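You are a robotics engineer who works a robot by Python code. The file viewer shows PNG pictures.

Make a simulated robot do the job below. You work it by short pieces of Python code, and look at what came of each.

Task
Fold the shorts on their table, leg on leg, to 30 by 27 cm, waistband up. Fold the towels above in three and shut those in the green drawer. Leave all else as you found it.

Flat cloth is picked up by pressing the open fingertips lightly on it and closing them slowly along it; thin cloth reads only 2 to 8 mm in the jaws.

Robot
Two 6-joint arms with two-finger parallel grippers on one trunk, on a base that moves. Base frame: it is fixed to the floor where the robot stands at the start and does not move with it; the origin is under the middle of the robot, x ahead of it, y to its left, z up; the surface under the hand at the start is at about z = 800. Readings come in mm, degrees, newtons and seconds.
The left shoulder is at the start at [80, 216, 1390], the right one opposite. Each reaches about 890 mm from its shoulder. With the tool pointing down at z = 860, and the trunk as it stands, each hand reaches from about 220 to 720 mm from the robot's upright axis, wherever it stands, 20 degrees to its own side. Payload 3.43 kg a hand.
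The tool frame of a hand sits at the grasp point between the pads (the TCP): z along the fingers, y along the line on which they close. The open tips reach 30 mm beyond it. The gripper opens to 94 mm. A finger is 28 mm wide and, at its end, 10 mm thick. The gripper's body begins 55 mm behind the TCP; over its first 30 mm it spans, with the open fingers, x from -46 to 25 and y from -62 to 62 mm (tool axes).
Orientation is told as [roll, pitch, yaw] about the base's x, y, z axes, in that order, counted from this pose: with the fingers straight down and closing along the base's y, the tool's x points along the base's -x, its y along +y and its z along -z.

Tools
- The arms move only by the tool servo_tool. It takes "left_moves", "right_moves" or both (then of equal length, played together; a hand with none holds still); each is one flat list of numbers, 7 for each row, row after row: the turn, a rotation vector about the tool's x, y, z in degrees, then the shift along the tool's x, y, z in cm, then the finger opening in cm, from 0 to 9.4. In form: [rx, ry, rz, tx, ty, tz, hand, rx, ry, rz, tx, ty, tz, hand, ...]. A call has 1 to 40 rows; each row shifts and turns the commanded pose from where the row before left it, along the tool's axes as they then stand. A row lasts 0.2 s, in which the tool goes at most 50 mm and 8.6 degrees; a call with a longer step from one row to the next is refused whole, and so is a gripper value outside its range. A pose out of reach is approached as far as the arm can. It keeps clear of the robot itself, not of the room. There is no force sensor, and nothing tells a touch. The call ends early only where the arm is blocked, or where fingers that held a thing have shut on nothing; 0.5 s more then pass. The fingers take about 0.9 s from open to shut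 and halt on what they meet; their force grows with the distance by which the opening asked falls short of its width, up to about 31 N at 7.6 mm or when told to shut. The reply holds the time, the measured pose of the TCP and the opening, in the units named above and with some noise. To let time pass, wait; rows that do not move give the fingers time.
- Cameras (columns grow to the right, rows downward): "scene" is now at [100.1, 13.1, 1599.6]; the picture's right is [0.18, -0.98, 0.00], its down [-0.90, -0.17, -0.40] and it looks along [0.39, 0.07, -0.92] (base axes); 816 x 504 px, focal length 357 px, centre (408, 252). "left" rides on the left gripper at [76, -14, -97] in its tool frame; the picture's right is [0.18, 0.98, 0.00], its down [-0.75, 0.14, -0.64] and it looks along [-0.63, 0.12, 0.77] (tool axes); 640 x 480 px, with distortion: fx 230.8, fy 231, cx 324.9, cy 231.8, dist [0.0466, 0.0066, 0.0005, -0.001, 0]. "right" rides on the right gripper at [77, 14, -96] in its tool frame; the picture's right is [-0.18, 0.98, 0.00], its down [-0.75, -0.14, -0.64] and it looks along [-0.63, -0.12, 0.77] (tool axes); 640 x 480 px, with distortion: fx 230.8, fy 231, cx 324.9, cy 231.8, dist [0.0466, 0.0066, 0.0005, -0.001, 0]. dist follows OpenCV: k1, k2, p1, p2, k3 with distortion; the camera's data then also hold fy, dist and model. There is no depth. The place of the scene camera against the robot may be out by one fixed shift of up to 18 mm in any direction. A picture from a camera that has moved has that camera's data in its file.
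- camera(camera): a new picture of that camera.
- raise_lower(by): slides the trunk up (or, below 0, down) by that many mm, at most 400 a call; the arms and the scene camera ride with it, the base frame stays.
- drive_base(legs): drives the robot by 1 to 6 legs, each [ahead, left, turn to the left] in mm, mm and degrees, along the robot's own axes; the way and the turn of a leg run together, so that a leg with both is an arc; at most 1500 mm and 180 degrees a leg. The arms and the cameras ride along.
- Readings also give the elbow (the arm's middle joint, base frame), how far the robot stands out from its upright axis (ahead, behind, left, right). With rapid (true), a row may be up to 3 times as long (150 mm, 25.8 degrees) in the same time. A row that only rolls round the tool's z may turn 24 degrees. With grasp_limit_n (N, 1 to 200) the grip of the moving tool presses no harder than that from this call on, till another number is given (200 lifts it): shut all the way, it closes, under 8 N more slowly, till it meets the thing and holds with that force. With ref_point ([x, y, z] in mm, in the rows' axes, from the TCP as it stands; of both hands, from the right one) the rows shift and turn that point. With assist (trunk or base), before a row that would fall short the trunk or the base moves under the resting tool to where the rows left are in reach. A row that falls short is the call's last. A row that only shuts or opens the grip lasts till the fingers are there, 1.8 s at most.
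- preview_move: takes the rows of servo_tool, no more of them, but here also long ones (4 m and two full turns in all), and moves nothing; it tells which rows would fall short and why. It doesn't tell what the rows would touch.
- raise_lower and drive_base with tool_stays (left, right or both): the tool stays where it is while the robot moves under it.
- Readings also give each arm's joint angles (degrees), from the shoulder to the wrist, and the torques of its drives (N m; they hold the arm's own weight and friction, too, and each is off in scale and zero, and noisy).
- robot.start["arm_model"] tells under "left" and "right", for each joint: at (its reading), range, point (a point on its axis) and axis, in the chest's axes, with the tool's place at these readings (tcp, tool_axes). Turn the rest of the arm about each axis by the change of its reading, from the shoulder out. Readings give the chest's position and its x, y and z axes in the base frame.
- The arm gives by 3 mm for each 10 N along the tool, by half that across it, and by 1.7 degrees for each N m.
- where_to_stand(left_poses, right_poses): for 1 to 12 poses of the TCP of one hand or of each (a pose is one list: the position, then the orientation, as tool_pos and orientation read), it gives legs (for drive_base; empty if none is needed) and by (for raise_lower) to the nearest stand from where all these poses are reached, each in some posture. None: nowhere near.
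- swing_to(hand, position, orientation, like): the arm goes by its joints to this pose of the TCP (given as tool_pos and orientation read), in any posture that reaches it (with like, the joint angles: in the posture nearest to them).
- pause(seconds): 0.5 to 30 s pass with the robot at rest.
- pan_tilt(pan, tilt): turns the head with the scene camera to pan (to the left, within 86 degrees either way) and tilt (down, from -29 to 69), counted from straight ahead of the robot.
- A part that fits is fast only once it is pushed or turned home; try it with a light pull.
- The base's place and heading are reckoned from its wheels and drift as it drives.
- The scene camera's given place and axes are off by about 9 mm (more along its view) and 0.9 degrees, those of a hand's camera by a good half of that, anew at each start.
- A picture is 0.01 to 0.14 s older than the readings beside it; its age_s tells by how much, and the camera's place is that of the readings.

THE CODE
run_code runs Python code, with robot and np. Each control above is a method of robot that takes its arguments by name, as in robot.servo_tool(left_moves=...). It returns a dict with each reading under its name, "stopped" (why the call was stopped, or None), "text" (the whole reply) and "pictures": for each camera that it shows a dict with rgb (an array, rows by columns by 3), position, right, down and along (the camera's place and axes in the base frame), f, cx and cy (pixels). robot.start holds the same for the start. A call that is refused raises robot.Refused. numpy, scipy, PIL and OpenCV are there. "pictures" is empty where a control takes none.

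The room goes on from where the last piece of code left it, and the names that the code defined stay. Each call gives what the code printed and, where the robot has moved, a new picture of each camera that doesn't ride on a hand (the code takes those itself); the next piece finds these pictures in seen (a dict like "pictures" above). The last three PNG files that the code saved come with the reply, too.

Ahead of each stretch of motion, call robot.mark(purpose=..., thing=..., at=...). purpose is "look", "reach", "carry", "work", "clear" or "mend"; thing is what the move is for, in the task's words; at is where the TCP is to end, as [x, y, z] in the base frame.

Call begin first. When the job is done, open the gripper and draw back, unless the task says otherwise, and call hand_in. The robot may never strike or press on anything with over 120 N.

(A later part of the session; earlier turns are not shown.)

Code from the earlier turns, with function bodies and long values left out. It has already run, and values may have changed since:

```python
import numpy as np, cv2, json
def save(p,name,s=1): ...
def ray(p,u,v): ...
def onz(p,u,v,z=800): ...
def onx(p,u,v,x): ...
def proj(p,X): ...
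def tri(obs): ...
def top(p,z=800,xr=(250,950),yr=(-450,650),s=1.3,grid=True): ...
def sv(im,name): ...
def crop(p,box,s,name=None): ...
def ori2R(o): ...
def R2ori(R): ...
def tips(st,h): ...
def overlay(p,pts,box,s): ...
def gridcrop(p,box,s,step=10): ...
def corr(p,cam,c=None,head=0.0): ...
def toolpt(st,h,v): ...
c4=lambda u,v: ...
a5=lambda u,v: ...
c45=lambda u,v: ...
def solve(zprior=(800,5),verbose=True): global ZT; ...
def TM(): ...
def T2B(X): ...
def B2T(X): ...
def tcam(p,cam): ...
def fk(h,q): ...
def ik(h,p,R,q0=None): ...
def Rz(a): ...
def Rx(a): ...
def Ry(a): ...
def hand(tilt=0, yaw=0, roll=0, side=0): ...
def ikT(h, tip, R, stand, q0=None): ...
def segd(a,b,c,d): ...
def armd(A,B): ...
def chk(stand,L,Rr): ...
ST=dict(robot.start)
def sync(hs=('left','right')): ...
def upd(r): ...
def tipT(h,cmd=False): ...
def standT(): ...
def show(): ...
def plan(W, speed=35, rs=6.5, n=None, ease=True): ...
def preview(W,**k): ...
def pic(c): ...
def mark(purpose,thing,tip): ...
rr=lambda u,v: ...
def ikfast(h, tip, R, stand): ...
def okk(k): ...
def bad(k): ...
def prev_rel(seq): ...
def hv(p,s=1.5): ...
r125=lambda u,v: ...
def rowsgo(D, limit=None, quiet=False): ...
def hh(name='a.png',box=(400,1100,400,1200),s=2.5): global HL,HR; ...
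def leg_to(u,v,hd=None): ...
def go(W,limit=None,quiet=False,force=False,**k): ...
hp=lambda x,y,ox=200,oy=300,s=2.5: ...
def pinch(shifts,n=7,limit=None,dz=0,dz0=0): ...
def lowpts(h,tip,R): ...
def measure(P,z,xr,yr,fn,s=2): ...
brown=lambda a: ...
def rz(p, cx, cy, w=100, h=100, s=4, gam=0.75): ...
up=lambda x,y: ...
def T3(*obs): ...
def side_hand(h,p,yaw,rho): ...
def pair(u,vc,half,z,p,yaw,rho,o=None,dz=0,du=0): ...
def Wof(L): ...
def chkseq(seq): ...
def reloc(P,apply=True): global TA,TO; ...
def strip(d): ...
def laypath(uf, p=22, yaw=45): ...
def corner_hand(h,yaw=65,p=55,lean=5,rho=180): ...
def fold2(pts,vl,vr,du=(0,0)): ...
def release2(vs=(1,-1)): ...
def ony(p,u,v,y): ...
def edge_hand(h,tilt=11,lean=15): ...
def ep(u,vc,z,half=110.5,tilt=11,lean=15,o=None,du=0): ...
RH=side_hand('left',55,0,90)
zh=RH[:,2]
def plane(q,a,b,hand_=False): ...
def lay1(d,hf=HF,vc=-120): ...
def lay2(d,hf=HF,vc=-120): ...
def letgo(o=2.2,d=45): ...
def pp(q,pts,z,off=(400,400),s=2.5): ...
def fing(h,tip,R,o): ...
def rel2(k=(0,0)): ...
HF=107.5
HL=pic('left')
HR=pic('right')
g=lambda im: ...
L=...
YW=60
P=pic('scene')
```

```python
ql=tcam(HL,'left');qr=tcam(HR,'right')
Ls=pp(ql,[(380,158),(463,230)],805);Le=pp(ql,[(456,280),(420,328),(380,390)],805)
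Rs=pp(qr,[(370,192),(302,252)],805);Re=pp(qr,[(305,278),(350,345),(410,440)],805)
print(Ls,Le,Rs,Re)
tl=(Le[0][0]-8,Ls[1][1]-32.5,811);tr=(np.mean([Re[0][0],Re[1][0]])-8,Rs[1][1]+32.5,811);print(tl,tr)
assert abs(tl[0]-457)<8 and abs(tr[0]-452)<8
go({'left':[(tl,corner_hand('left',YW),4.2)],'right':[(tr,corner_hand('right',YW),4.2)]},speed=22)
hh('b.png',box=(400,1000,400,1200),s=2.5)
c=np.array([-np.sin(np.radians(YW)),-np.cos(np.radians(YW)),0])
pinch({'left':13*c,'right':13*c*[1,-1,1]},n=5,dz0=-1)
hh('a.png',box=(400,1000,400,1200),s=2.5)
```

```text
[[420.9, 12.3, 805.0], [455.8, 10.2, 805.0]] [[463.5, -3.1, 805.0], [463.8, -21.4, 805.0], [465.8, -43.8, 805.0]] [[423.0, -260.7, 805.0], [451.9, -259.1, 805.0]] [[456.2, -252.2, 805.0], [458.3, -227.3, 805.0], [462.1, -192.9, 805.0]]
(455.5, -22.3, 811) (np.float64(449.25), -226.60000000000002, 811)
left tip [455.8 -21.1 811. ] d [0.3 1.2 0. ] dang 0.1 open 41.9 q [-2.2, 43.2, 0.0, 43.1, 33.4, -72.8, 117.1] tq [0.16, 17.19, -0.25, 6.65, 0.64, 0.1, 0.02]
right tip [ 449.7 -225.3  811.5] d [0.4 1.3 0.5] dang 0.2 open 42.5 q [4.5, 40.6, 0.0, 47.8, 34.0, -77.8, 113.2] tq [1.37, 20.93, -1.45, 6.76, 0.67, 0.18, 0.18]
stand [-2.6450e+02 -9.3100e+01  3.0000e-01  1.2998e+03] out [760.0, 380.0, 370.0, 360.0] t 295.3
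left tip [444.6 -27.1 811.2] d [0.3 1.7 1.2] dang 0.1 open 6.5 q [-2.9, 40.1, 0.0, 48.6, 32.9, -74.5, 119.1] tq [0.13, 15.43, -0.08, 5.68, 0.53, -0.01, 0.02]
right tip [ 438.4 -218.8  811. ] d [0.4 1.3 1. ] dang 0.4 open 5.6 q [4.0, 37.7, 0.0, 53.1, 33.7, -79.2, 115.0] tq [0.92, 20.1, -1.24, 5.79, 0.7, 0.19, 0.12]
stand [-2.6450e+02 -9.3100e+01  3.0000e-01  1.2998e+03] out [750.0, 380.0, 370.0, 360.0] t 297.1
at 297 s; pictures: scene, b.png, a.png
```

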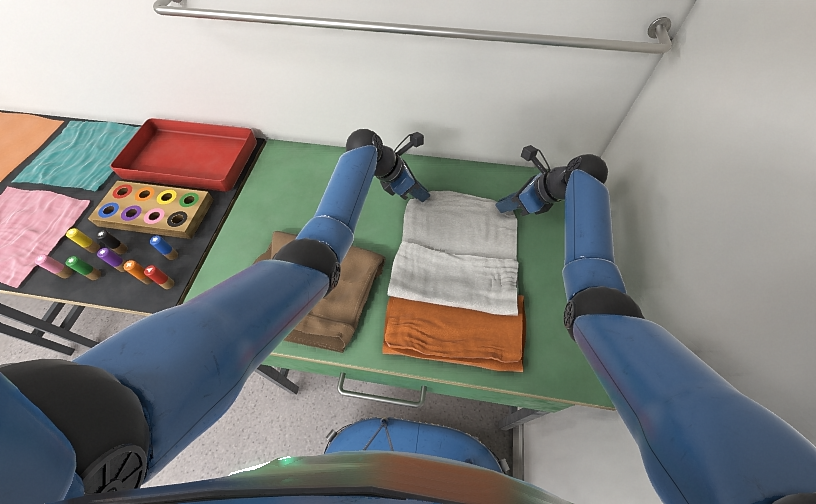

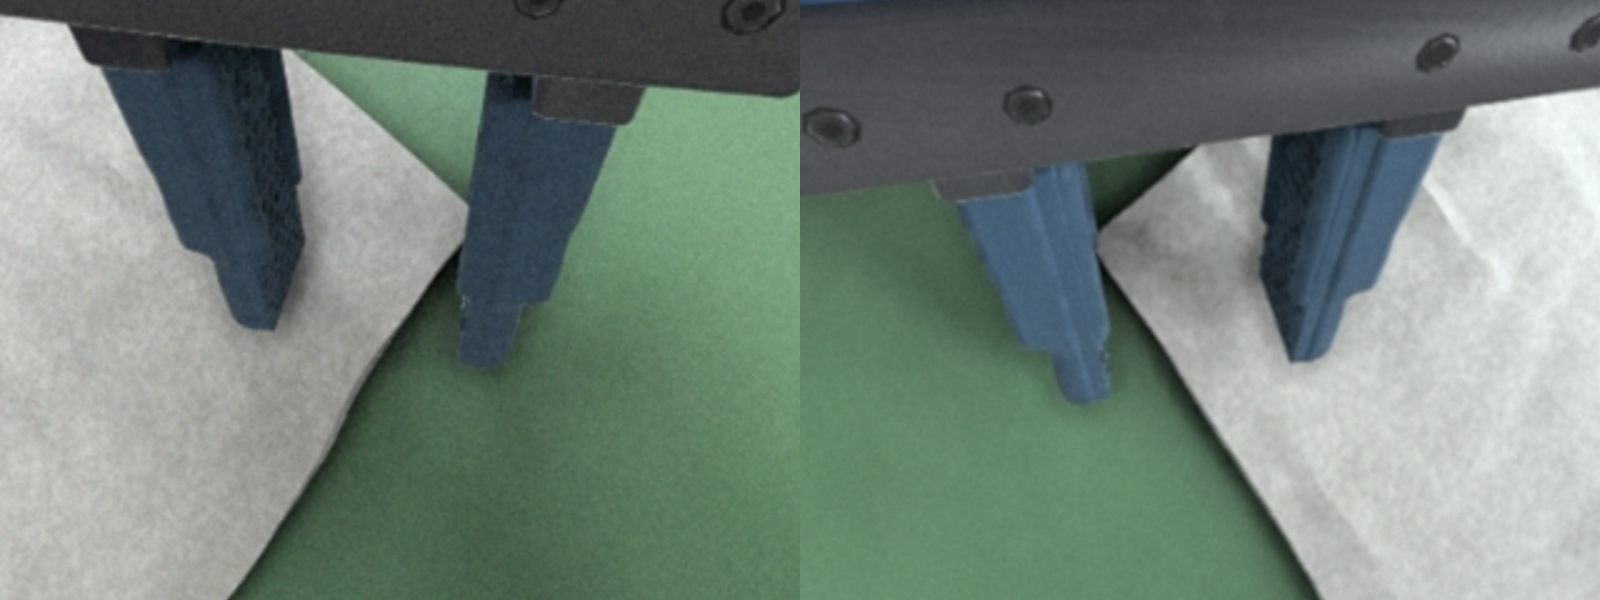

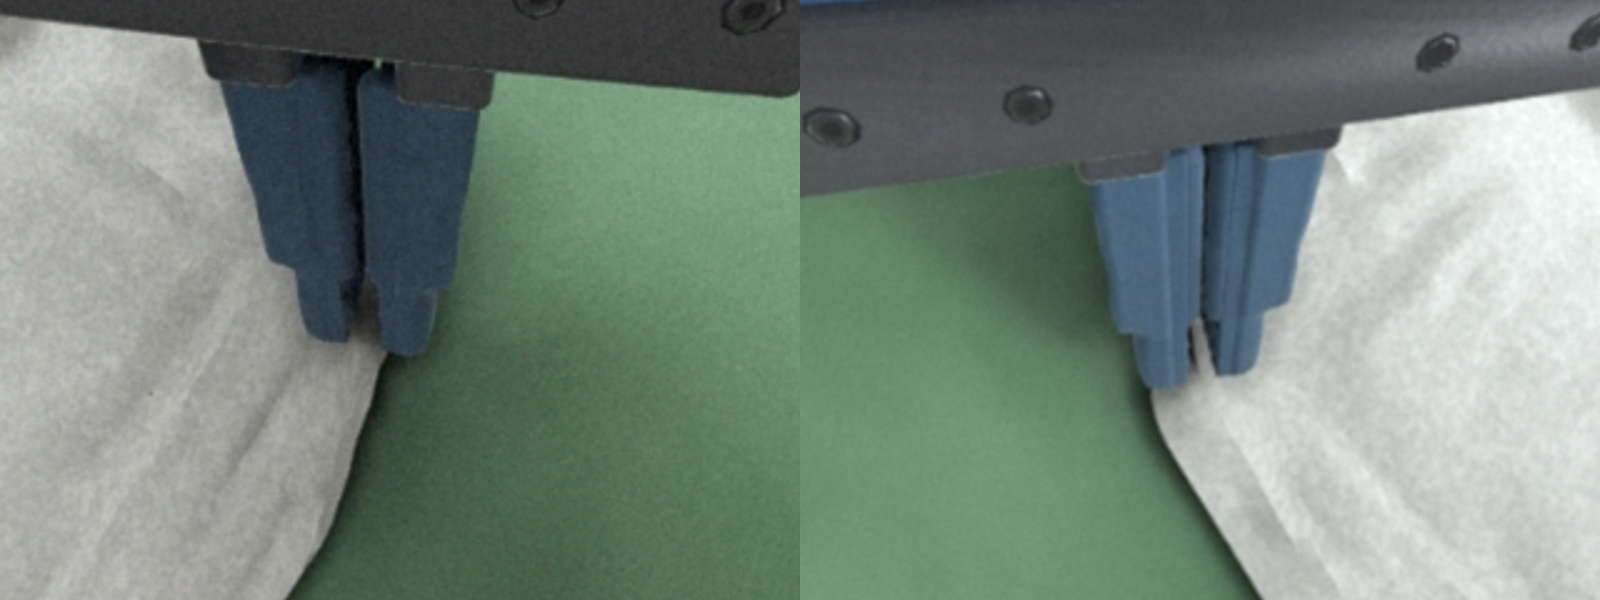

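```python
mark('work','white towel',(180,-22,850))
W=fold2([(404,860,8),(335,905,20),(256,893,32),(208,866,38)],-23,-224)
W['left'][0]=(W['left'][0][0],Ry(-8)@corner_hand('left',62),None);W['right'][0]=(W['right'][0][0],Ry(-8)@corner_hand('right',62),None)
go(W,speed=26)
P=pic('scene');sv(top(tcam(P,'scene'),z=818,xr=(0,420),yr=(-400,150),s=2),'b.png')
hh('a.png',box=(300,1200,300,1300),s=2.5)
```

```text
left tip [206.9 -22.9 867.2] d [-1.1  0.1  1.2] dang 0.2 open 6.2 q [-4.2, -17.3, 0.0, 122.9, 36.2, -59.4, 102.8] tq [1.43, 1.59, -0.07, 6.91, 0.29, 0.84, -0.07]
right tip [ 207.7 -222.5  866.8] d [-0.3  1.5  0.8] dang 0.2 open 5.6 q [10.7, -17.2, 0.0, 122.7, 45.0, -68.1, 91.1] tq [2.47, 4.7, -1.37, 6.73, 0.48, 0.93, 0.08]
stand [-2.6450e+02 -9.3100e+01  3.0000e-01  1.2998e+03] out [480.0, 380.0, 370.0, 360.0] t 300.2
at 300 s; pictures: scene, b.png, a.png
```

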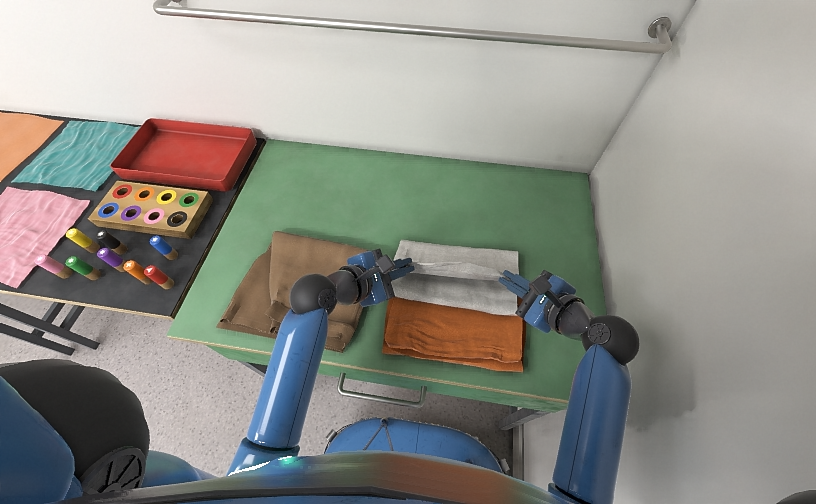

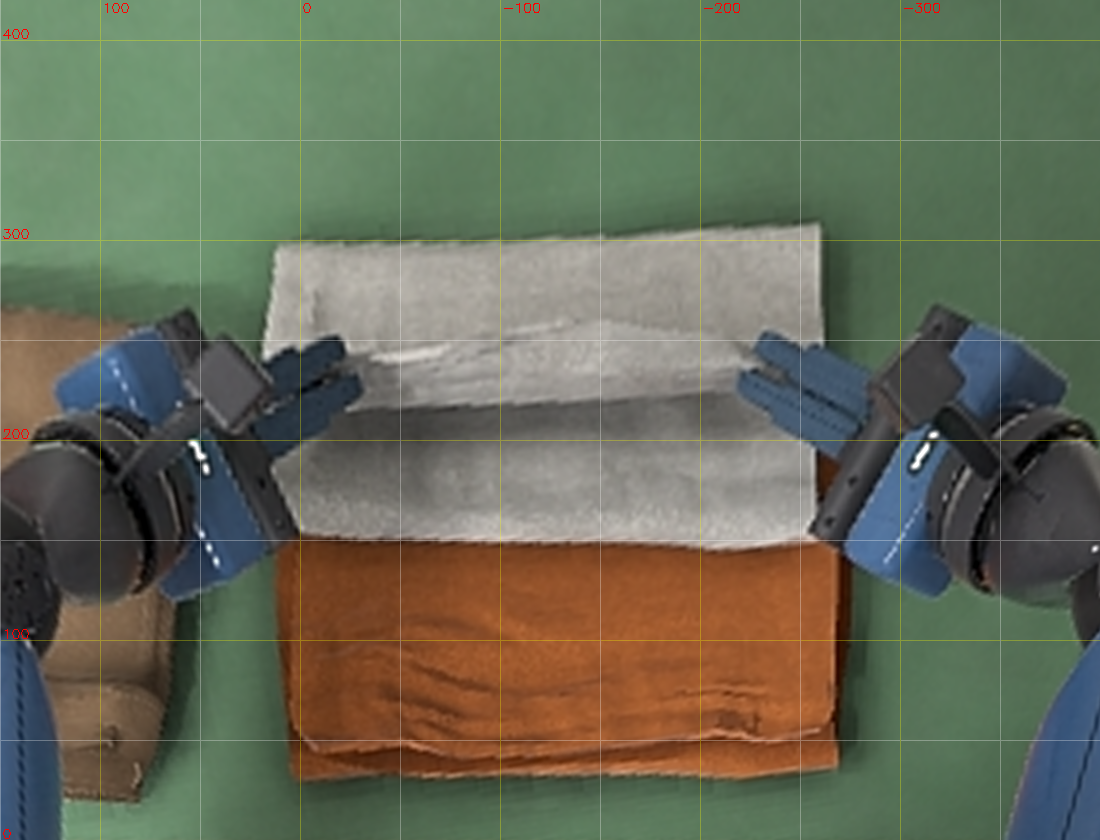

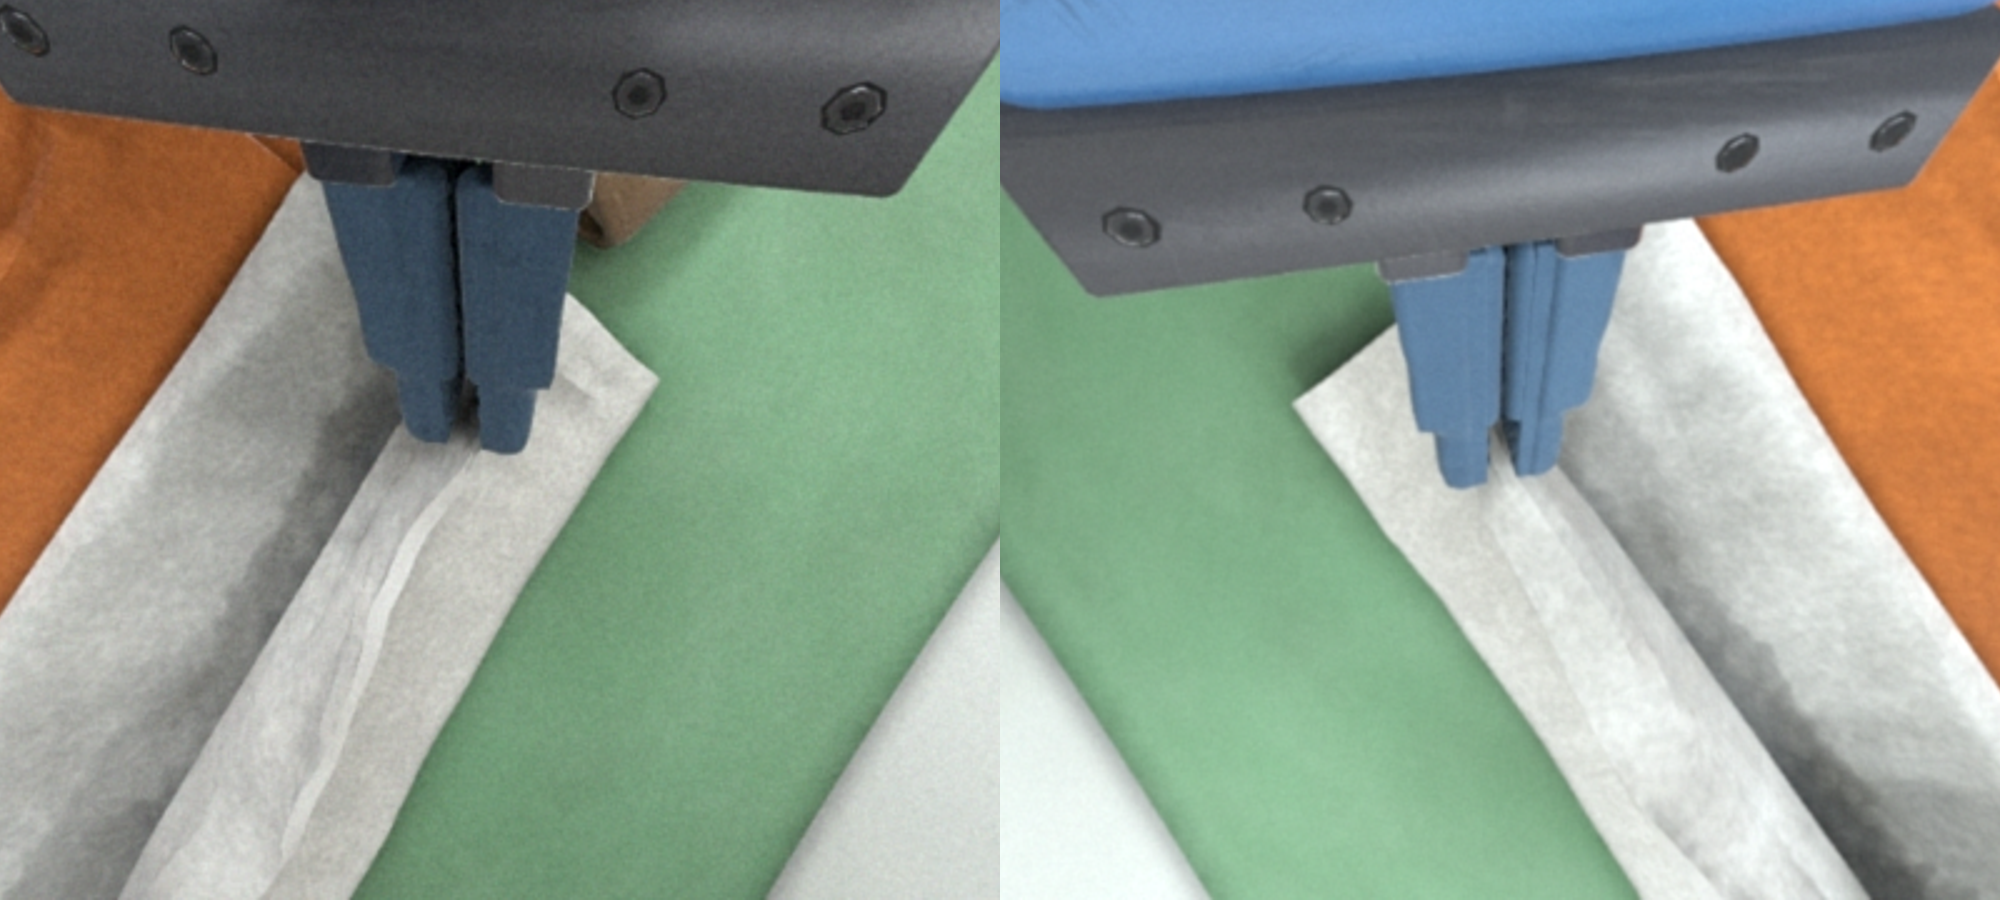

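```python
go(fold2([(197,856,39),(190,849,39)],-22,-225,du=(2,-3)),speed=16)
P=pic('scene');sv(top(tcam(P,'scene'),z=818,xr=(0,420),yr=(-400,150),s=2),'b.png')
hh('a.png',box=(300,1200,300,1300),s=2.5)
D={}
for h,s in zip(('left','right'),(1,-1)):
    t,R=tipT(h,True)
    D[h]=[(t+[a,s*b,c],None,2.2) for a,b,c in[(-1,0,2),(-1,0,5),(-4,0,5),(-14,1,4),(-28,2,4),(-42,3,6),(-48,3,16),(-46,3,34)]]
preview({h:[D[h][i] for i in(4,5,6,7)] for h in D})
```

```text
left tip [191.6 -22.3 850.1] d [-0.4 -0.3  1.1] dang 0.3 open 6.2 q [-4.4, -20.8, 0.0, 121.7, 38.3, -54.5, 98.7] tq [1.46, -0.12, 0.07, 7.32, 0.14, 0.85, -0.05]
right tip [ 186.9 -222.6  849.4] d [-0.1  2.4  0.4] dang 0.4 open 5.6 q [11.9, -21.2, 0.0, 122.1, 47.6, -65.3, 85.7] tq [2.47, 2.88, -1.48, 7.25, 0.44, 1.04, 0.11]
stand [-2.6450e+02 -9.3100e+01  3.0000e-01  1.2998e+03] out [470.0, 380.0, 370.0, 360.0] t 301.7
4 rows: every row is in reach
at 302 s; pictures: scene, b.png, a.png
```

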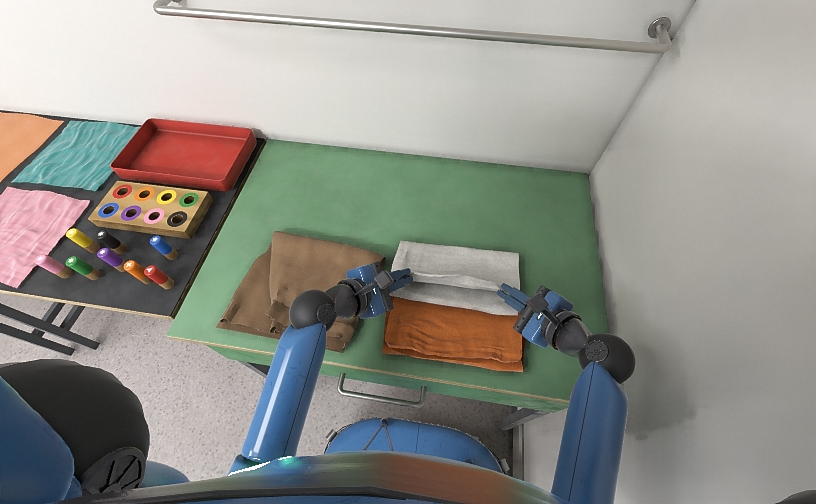

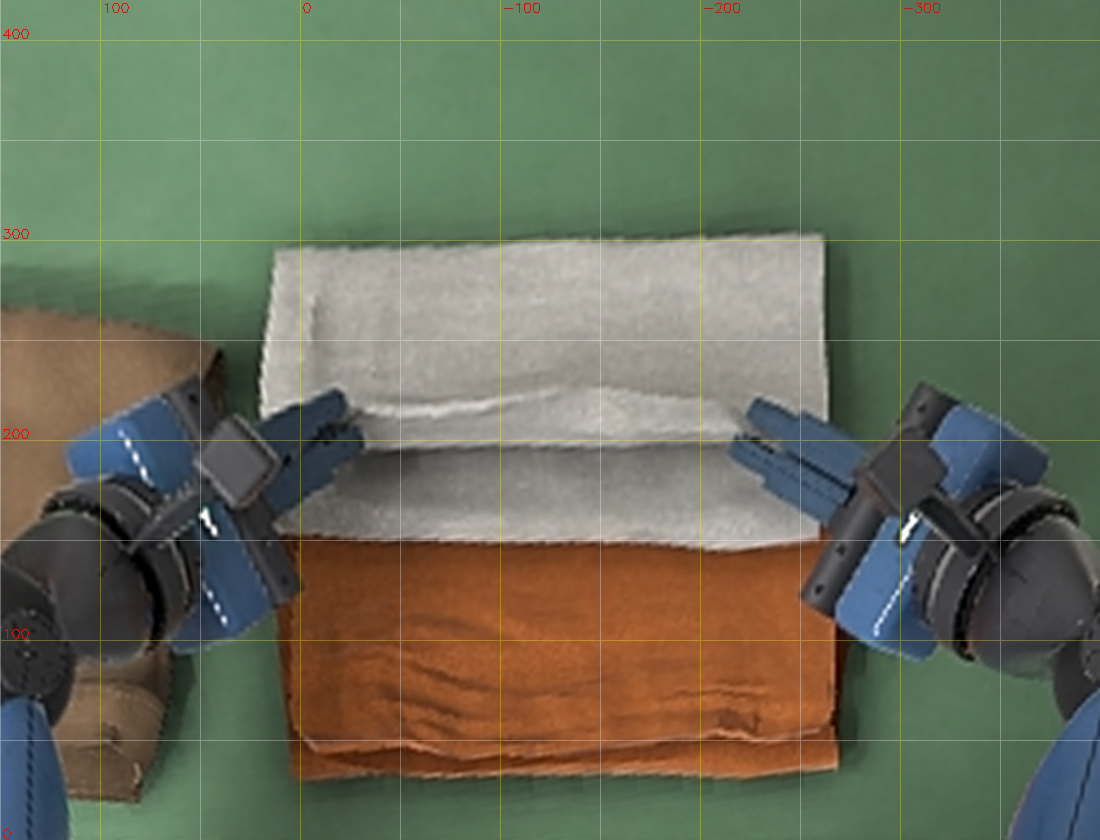

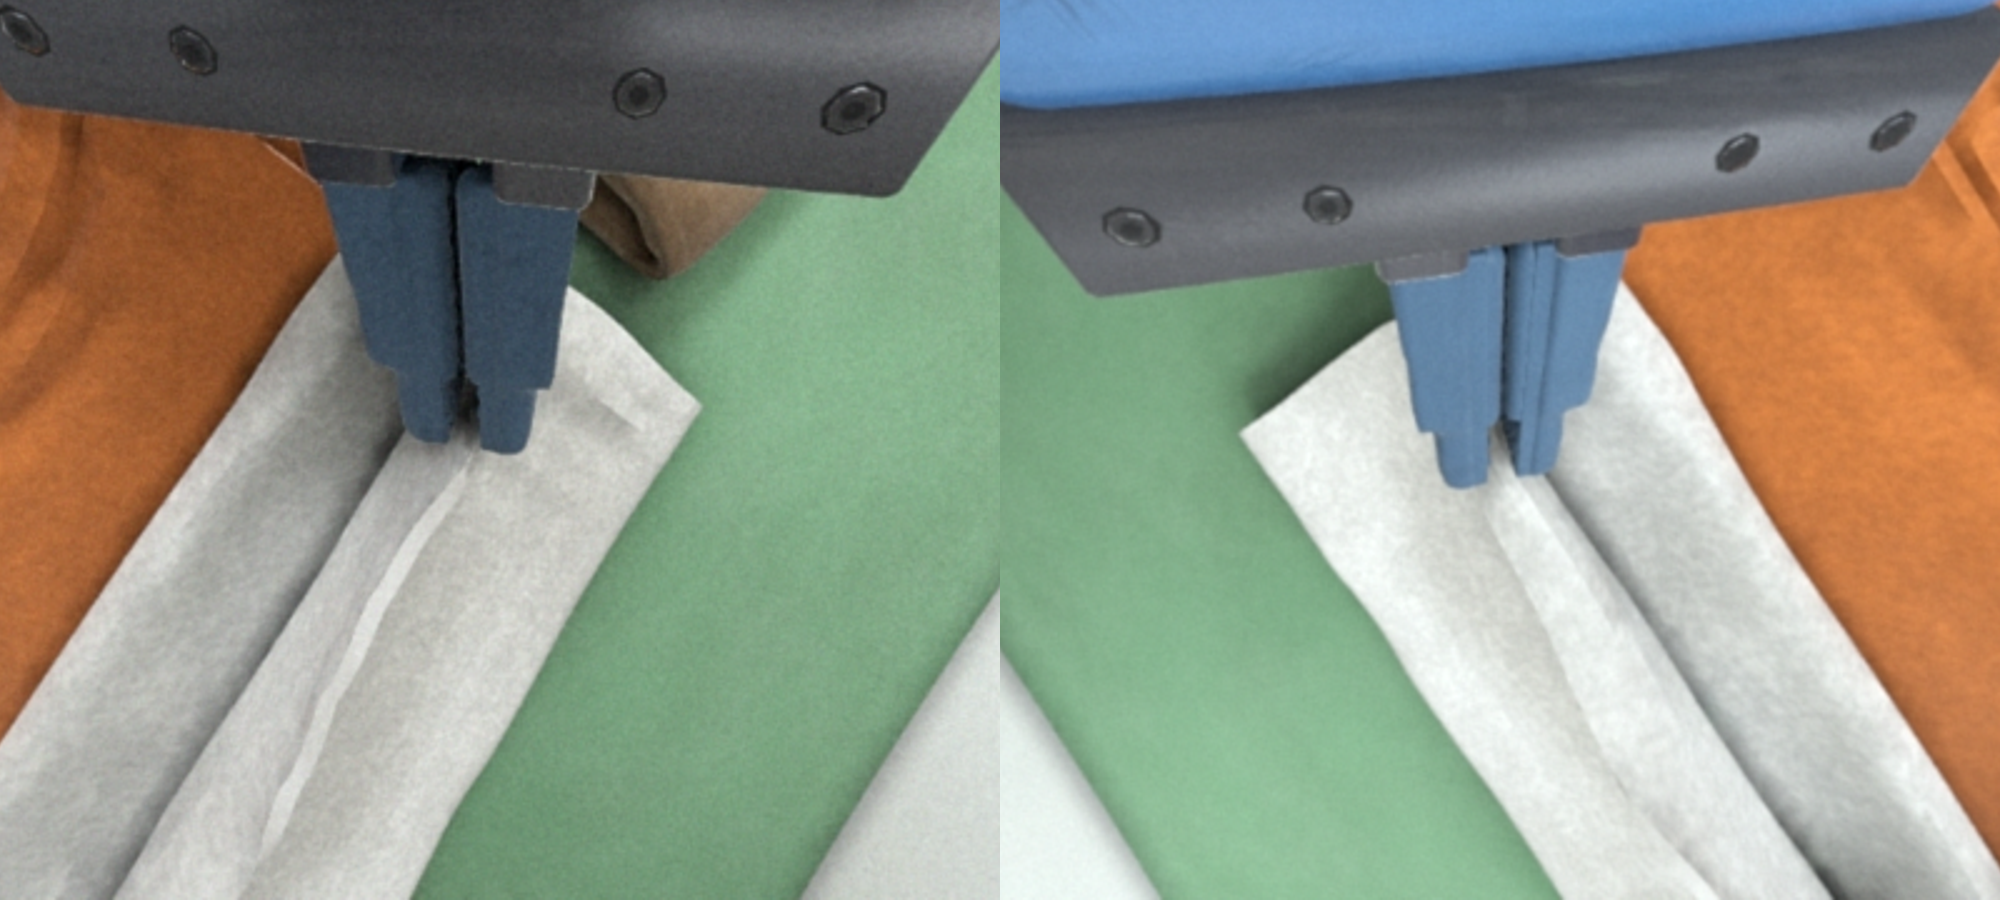

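```python
mark('clear','white towel',(146,-19,883))
rowsgo(D);sync()
P=pic('scene');sv(top(tcam(P,'scene'),z=818,xr=(0,420),yr=(-400,150),s=2),'b.png');hh('a.png',box=(300,1200,300,1300),s=2.5)
```

```text
left tip [145.7 -18.3 883.7] d [-0.3  0.7  0.7] dang 0.3 open 22.3 q [-4.1, -28.0, 0.0, 132.4, 37.1, -57.4, 101.0] tq [0.71, -2.35, -0.18, 7.03, 0.75, 0.68, -0.07]
right tip [ 141.2 -226.4  883.1] d [0.2 1.6 0.1] dang 0.2 open 22.6 q [15.7, -28.3, 0.0, 132.7, 48.1, -70.1, 86.1] tq [1.26, 1.19, -1.4, 6.52, 0.94, 0.71, 0.09]
stand [-2.6450e+02 -9.3100e+01  3.0000e-01  1.2998e+03] out [430.0, 380.0, 370.0, 360.0] t 303.8
at 304 s; pictures: scene, b.png, a.png
```

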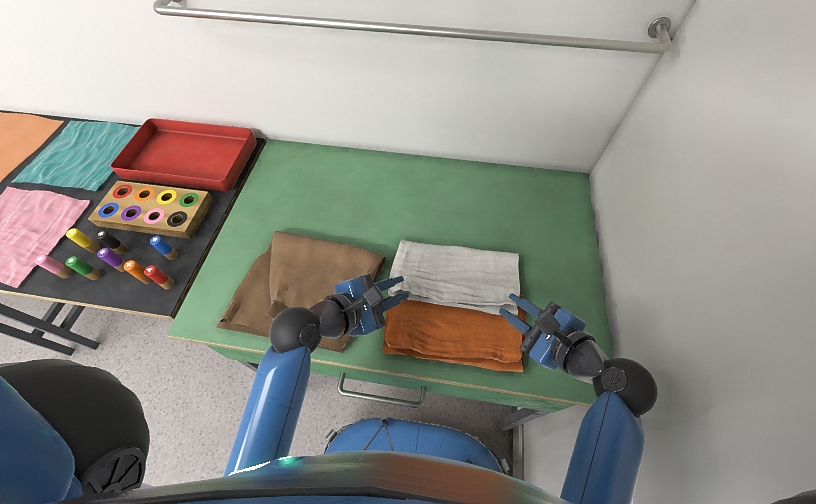

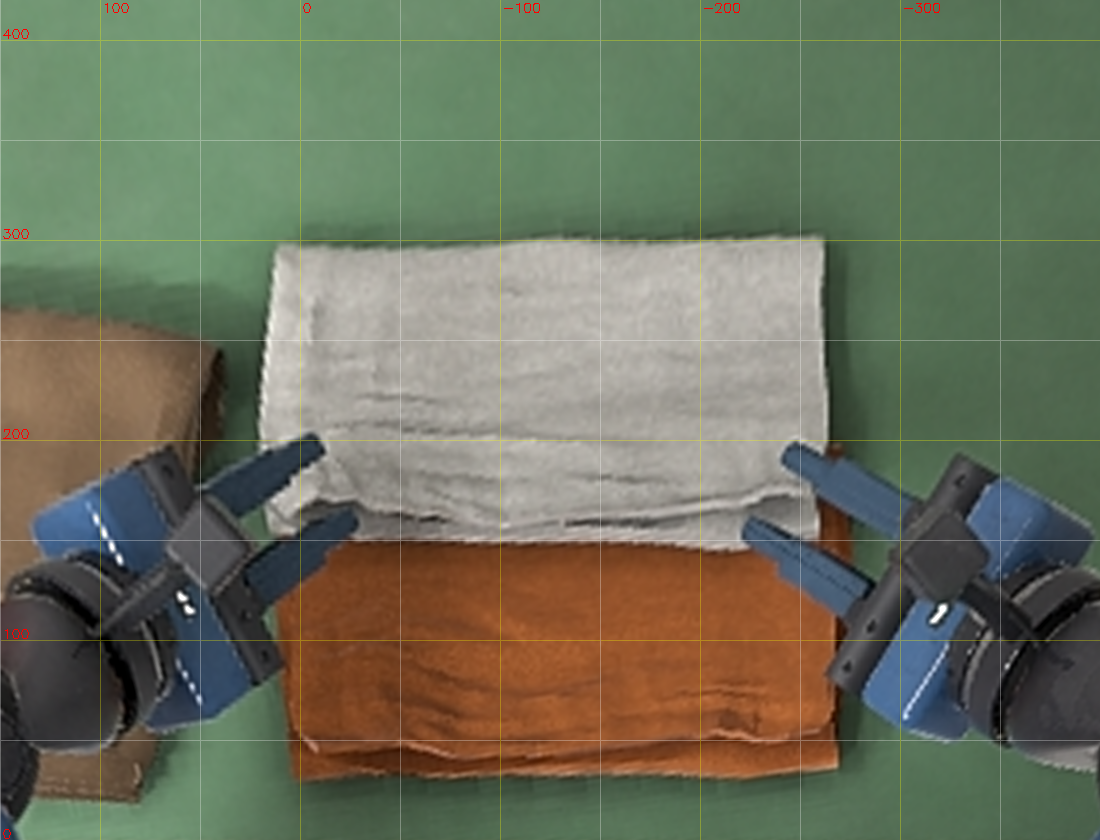

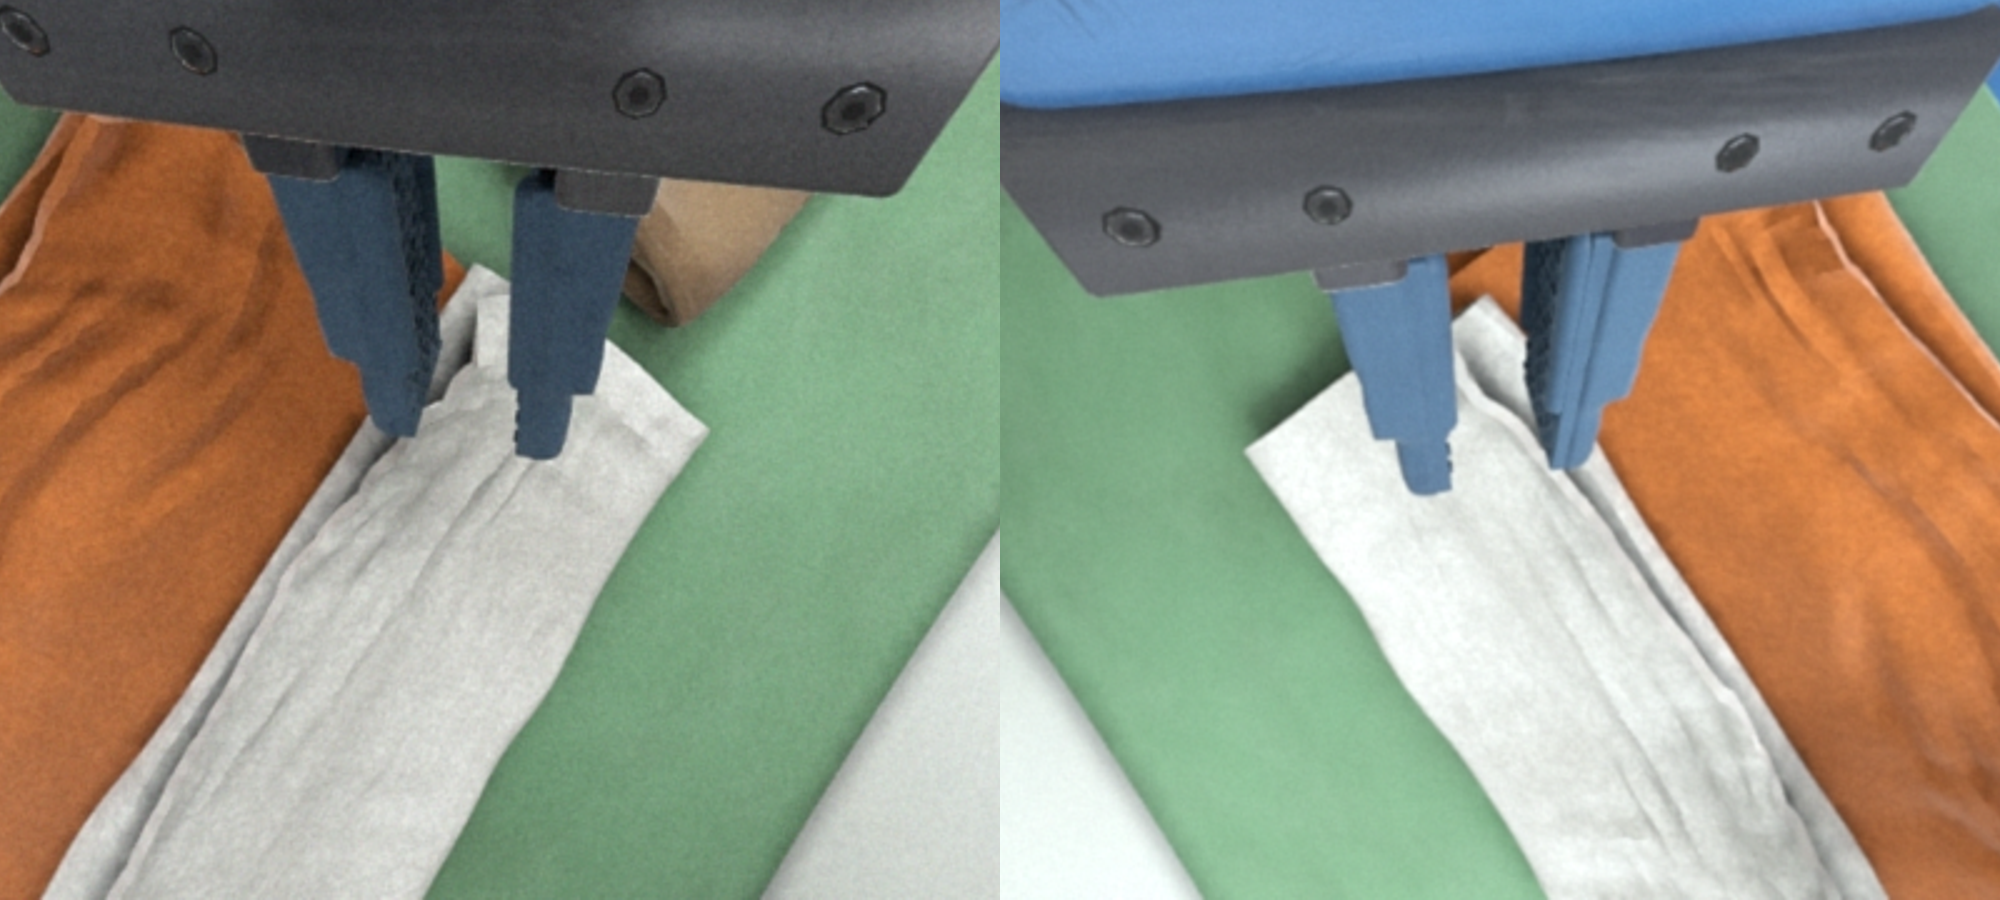

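```python
bar=np.array([-37,45,709.])
mark('reach','green drawer',bar+18*zh)
upd(robot.drive_base(legs=[leg_to(-384,-103,0.3)]));sync()
P=pic('scene');reloc(P);show()
qs=tcam(P,'scene');sv(top(qs,z=709,xr=(-120,80),yr=(-160,160),s=3),'b.png')
WL=[((-10,5,880),side_hand('left',45,18,112),2.8),((-55,38,825),side_hand('left',55,4,95),3.0),(bar-52*zh,RH,3.0)]
WR=[((110,-238,885),side_hand('right',52,50,152),3.4),((210,-240,880),side_hand('right',66,54,146),4.8),((288,-240,868),edge_hand('right'),5.8)]
for h in('left','right'):
    R=tipT(h)[1];print(h,R.round(2))
print(edge_hand('right').round(2),side_hand('right',66,54,146).round(2))
preview({'left':WL,'right':WR})
chkseq([(standT(),{'left':a,'right':b}) for a,b in zip(WL,WR)])
```

```text
front n 48 du -1.9 dang -0.04 side n 112 dv 2.3 [-0.3  6.1]
left tip [ 26.3 -30.4 883.5] d [0. 0. 0.] dang 0.0 open 22.3 q [-4.1, -28.1, 0.0, 132.4, 37.1, -57.4, 100.9] tq [0.16, -1.74, -0.36, 7.33, 0.71, 0.77, 0.0]
right tip [  21.9 -238.7  883. ] d [0. 0. 0.] dang 0.0 open 22.6 q [15.7, -28.3, 0.0, 132.6, 48.2, -70.0, 86.1] tq [0.96, 0.54, -1.28, 6.76, 0.88, 0.7, 0.15]
stand [-3.8910e+02 -1.0630e+02  1.0000e-01  1.2998e+03] out [430.0, 400.0, 370.0, 360.0] t 305.6
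left [[-0.06 -0.75  0.66]
 [-0.72 -0.42 -0.55]
 [ 0.69 -0.5  -0.52]]
right [[-0.05  0.76  0.65]
 [ 0.72 -0.42  0.55]
 [ 0.69  0.5  -0.52]]
[[-0.05  0.98  0.18]
 [ 0.97 -0.    0.26]
 [ 0.25  0.19 -0.95]] [[-0.01  0.97  0.24]
 [ 0.94 -0.07  0.33]
 [ 0.34  0.23 -0.91]]
12 rows: every row is in reach
l [-21, -32, 142, -2, -65, 115] e0 el[-459, 166, 973] wr[-168, 56, 1046] | r [5, 0, 121, 30, -96, 107] e0 el[-273, -325, 937] wr[17, -349, 1070]
l [-27, -36, 138, -14, -70, 119] e0 el[-472, 193, 985] wr[-189, 47, 1017] | r [0, 21, 97, 20, -103, 100] e0 el[-143, -320, 976] wr[154, -317, 1095]
l [-31, -37, 126, -20, -59, 127] e0 el[-473, 207, 990] wr[-202, 45, 944] | r [-2, 36, 73, 15, -96, 94] e0 el[-68, -313, 1027] wr[245, -301, 1091]
at 306 s; pictures: scene, b.png
```

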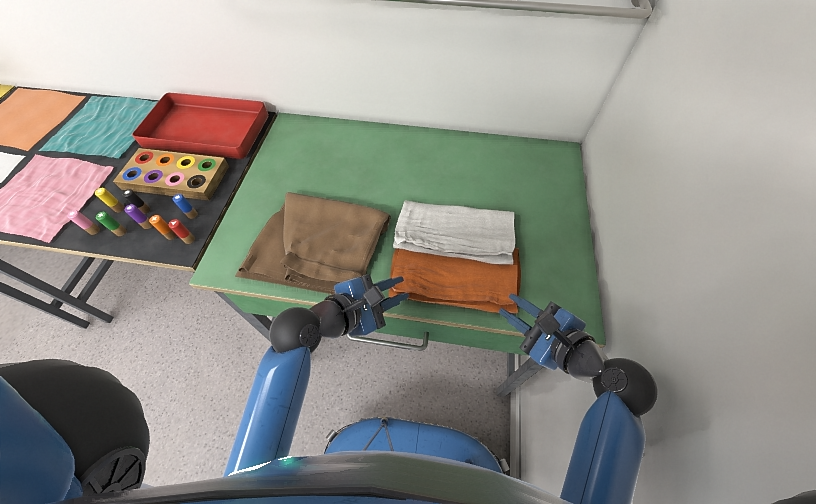

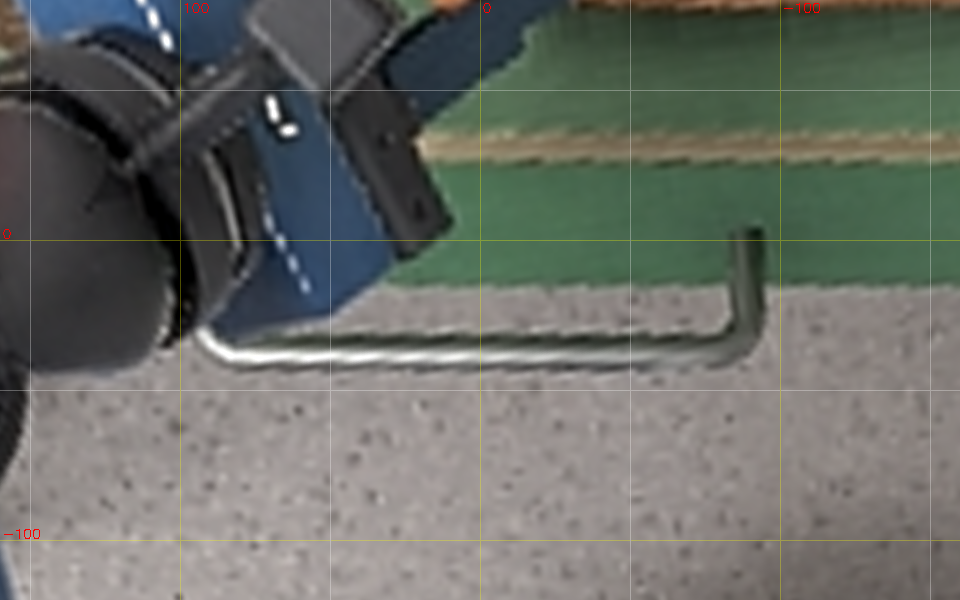

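```python
WR=[((95,-238,885),side_hand('right',50,48,148),3.4),((165,-240,882),side_hand('right',64,53,146),4.8),((226,-240,870),edge_hand('right'),5.8)]
go({'left':WL,'right':WR},speed=32)
HL=pic('left');a=hv(HL,1.3);ql=tcam(HL,'left')
for X in([-37,0,709],[-37,45,709],[-37,80,709]):
    x,y=np.array(up(*proj(ql,X)[0]))*1.3;cv2.circle(a,(int(x),int(y)),4,(255,0,0),1)
sv(a,'a.png')
st=standT();st2=(-569,st[1],st[2],st[3])
def onbar(u,p): 
    R=side_hand('left',p,0,90);return (np.array([u,45,709.])+18*R[:,2],R)
seq=[(st,{'left':onbar(-37,55)}),(st2,{'left':onbar(-217,55)}),(st2,{'left':onbar(-260,66)}),(st2,{'left':onbar(-301,76)}),(st2,{'left':(onbar(-301,76)[0]-60*onbar(-301,76)[1][:,2],onbar(-301,76)[1])}),(st2,{'left':((-290,40,815),side_hand('left',76,0,90))})]
chkseq(seq);prev_rel(seq)
```

```text
left tip [-66.7  45.2 751.2] d [ 0.1  0.2 -0.4] dang 0.1 open 30.1 q [-32.6, -37.8, 0.0, 126.0, -20.9, -59.4, 128.4] tq [0.89, -5.41, -0.1, 7.11, -0.15, 0.43, -0.07]
right tip [ 226.4 -239.7  869.7] d [ 0.4  0.3 -0.3] dang 0.1 open 56.4 q [-2.0, 24.7, 0.0, 91.5, 14.8, -104.2, 96.1] tq [0.66, 16.24, -1.24, 6.33, 0.3, 0.27, 0.2]
stand [-3.8880e+02 -1.0630e+02  1.0000e-01  1.2998e+03] out [650.0, 400.0, 390.0, 360.0] t 308.3
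l [-24, -30, 112, -17, -51, 121] e0 el[-445, 169, 967] wr[-161, 45, 887]
l [-24, -30, 112, -17, -51, 121] e0 el[-625, 168, 967] wr[-341, 45, 887]
l [-25, -31, 117, -11, -63, 118] e0 el[-633, 175, 972] wr[-348, 45, 907]
l [-25, -33, 119, -6, -74, 116] e0 el[-638, 180, 975] wr[-354, 45, 920]
l [-28, -36, 131, -7, -83, 118] e0 el[-650, 195, 984] wr[-368, 45, 978]
l [-26, -31, 141, -6, -97, 115] e0 el[-627, 176, 969] wr[-347, 40, 1043]
every row is in reach
at 308 s; pictures: scene, a.png
```

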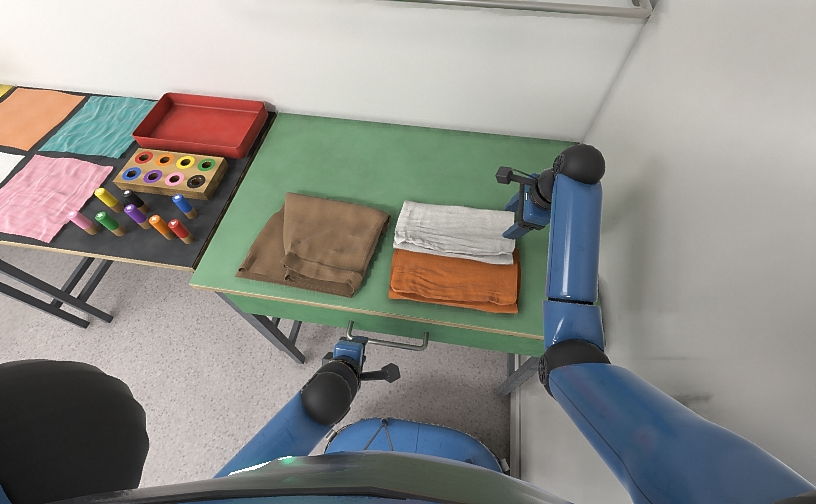

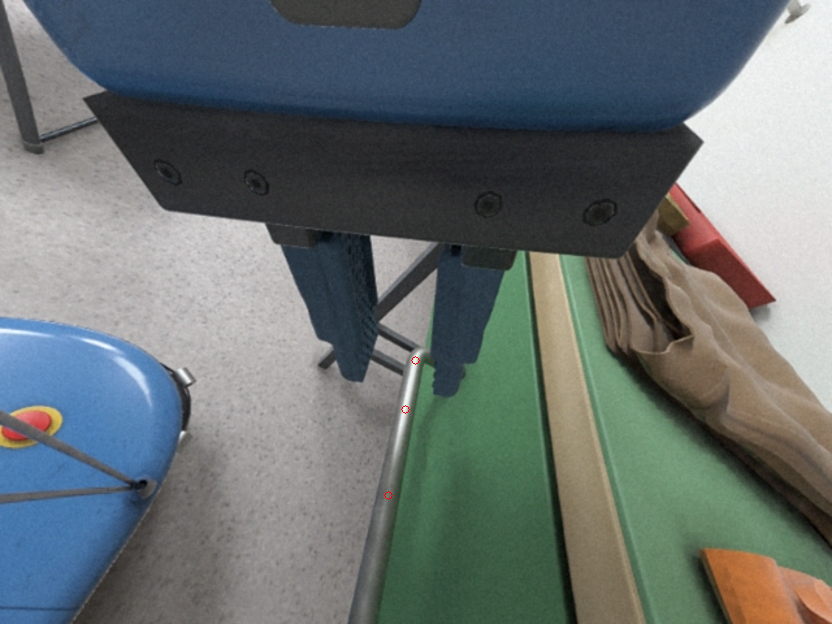

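```python
go({'left':[(bar+18*zh,RH,3.0)]},speed=24,quiet=True)
t,R=tipT('left',True);rowsgo({'left':[(t,None,0)]})
assert 5<ST['left_opening']<13
mark('work','green drawer',(-297,45,692))
upd(robot.drive_base(legs=[[-180,0,0]]));sync();show()
assert not ST.get('stopped')
t,R=tipT('left');b0=t-18*R[:,2];print(b0)
def onb(u,p):
    R=side_hand('left',p,0,90);return (np.array([u,b0[1],709.])+18*R[:,2],R,0)
go({'left':[onb(-260,66),onb(-303,75)]},speed=20)
P=pic('scene');reloc(P);show();HL=pic('left');sv(hv(HL,1.3),'a.png')
```

```text
left tip [-25.8  45.2 694.3] d [0.9 0.2 0.1] dang 0.3 open 11.8 q [-24.8, -30.2, 0.0, 112.2, -17.8, -50.9, 122.1] tq [0.14, -4.3, -0.19, 5.53, 0.01, 0.11, -0.05]
right tip [ 226.5 -239.9  869.9] d [ 0.5  0.1 -0.1] dang 0.1 open 56.4 q [-2.0, 24.6, 0.0, 91.6, 14.9, -104.2, 96.2] tq [1.05, 16.47, -1.39, 6.12, 0.4, 0.33, 0.12]
stand [-3.8870e+02 -1.0630e+02  1.0000e-01  1.2998e+03] out [650.0, 400.0, 370.0, 360.0] t 311.0
left tip [-206.4   44.4  694.2] d [0. 0. 0.] dang 0.0 open 11.8 q [-24.8, -30.5, 0.0, 112.4, -17.8, -51.1, 122.3] tq [-0.81, -1.18, 0.02, 7.26, 0.27, 1.29, -0.25]
right tip [  47.2 -243.   870.1] d [0. 0. 0.] dang 0.0 open 56.4 q [-2.0, 24.6, 0.0, 91.6, 14.9, -104.2, 96.2] tq [0.8, 16.52, -1.38, 6.01, 0.4, 0.35, 0.14]
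stand [-5.6340e+02 -1.0570e+02  2.0000e-01  1.2998e+03] out [650.0, 410.0, 370.0, 360.0] t 313.1
[-216.62007693   44.40556988  709.03428653]
left tip [-292.9   44.4  693.2] d [5.4 0.  1.6] dang 0.9 open 11.8 q [-27.6, -34.2, 0.0, 120.1, -7.5, -71.8, 119.2] tq [-0.83, -9.18, -0.16, 3.49, 1.84, -1.8, -0.11]
right tip [  48.3 -242.9  869.2] d [ 1.1  0.1 -0.9] dang 0.1 open 56.4 q [-2.0, 24.6, 0.0, 91.6, 14.9, -104.2, 96.2] tq [0.8, 16.29, -1.38, 6.06, 0.37, 0.33, 0.13]
stand [-5.6340e+02 -1.0570e+02  1.0000e-01  1.2998e+03] out [650.0, 410.0, 370.0, 360.0] t 314.8
front n 74 du -0.1 dang -0.05 side n 75 dv 1.7 [-4.1  2.6]
left tip [-292.8   42.4  693.2] d [5.4 0.  1.6] dang 0.9 open 11.8 q [-27.6, -34.2, 0.0, 120.1, -7.5, -71.8, 119.2] tq [-0.83, -9.18, -0.16, 3.49, 1.84, -1.8, -0.11]
right tip [  48.6 -244.6  869.2] d [ 1.1  0.1 -0.9] dang 0.1 open 56.4 q [-2.0, 24.6, 0.0, 91.6, 14.9, -104.2, 96.2] tq [0.8, 16.29, -1.38, 6.06, 0.37, 0.33, 0.13]
stand [-5.6320e+02 -1.0790e+02  2.0000e-01  1.2998e+03] out [650.0, 410.0, 370.0, 360.0] t 314.8
at 315 s; pictures: scene, a.png
```

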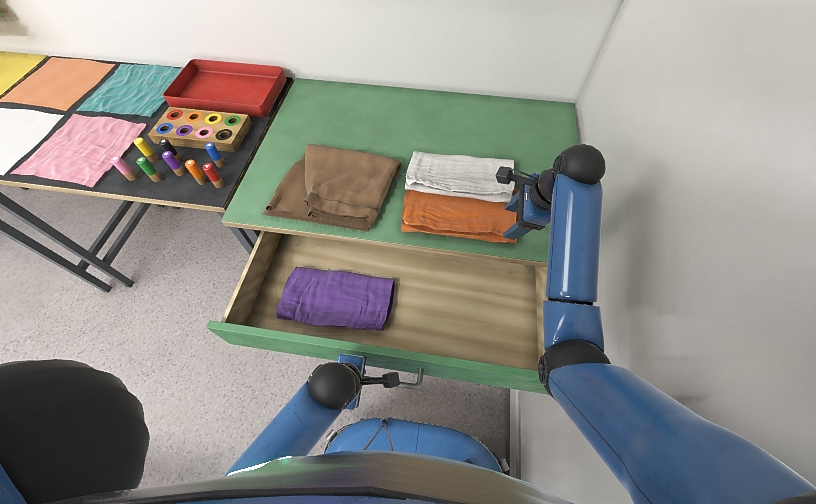

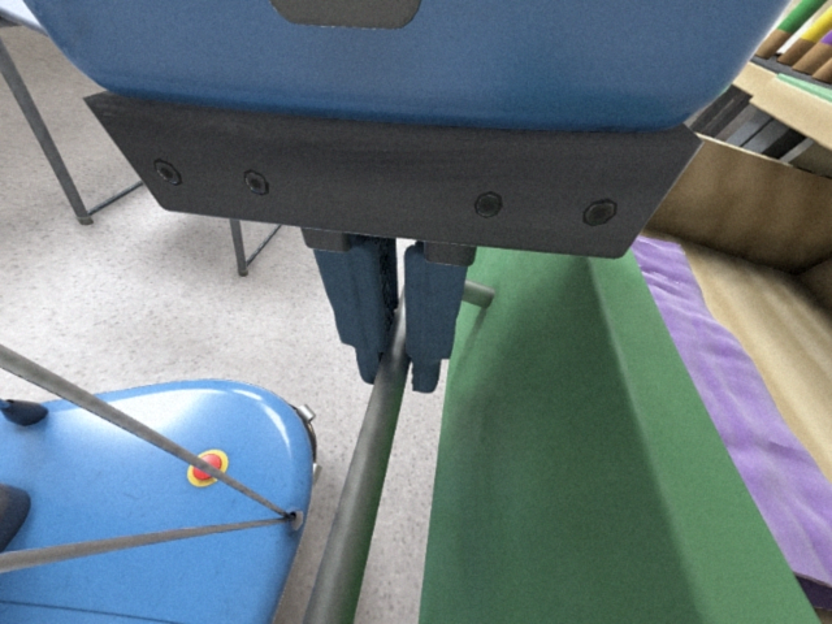

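```python
t,R=tipT('left');f=R[:,2]
mark('reach','orange towel',(58,-23,811))
rowsgo({'left':[(t,R,2.0),(t,R,2.8),(t-8*f,R,2.8)]},quiet=True)
WL=[(t-62*f,R,2.8),((-290,38,808),side_hand('left',74,3,92),3.4),((-160,15,858),side_hand('left',72,25,114),4.8),((52,-22,850),edge_hand('left'),5.8)]
tr,Rr=tipT('right',True)
WR=[(tr,Rr,5.8),(tr,Rr,5.8),(tr+[1,0,-4],Rr,5.8),((54,-241,850),edge_hand('right'),5.8)]
go({'left':WL,'right':WR},speed=36)
hh('a.png',box=(400,1000,400,1200),s=2.5)
P=pic('scene');sv(top(tcam(P,'scene'),z=665,xr=(-300,120),yr=(-420,420),s=1.3),'b.png')
```

```text
left tip [ 52.1 -21.9 850. ] d [0.1 0.1 0. ] dang 0.2 open 57.4 q [-8.1, 25.4, 0.0, 86.7, 13.6, -98.9, 100.1] tq [0.37, 13.17, 0.02, 6.91, 0.28, 0.32, 0.03]
right tip [  54.  -241.4  850. ] d [ 0.  -0.4  0. ] dang 0.3 open 56.4 q [-2.4, 24.7, 0.0, 87.8, 14.6, -100.4, 95.5] tq [1.11, 16.96, -1.3, 6.49, 0.42, 0.24, 0.14]
stand [-5.6320e+02 -1.0800e+02  3.0000e-01  1.2998e+03] out [660.0, 410.0, 370.0, 360.0] t 319.5
at 320 s; pictures: scene, a.png, b.png
```

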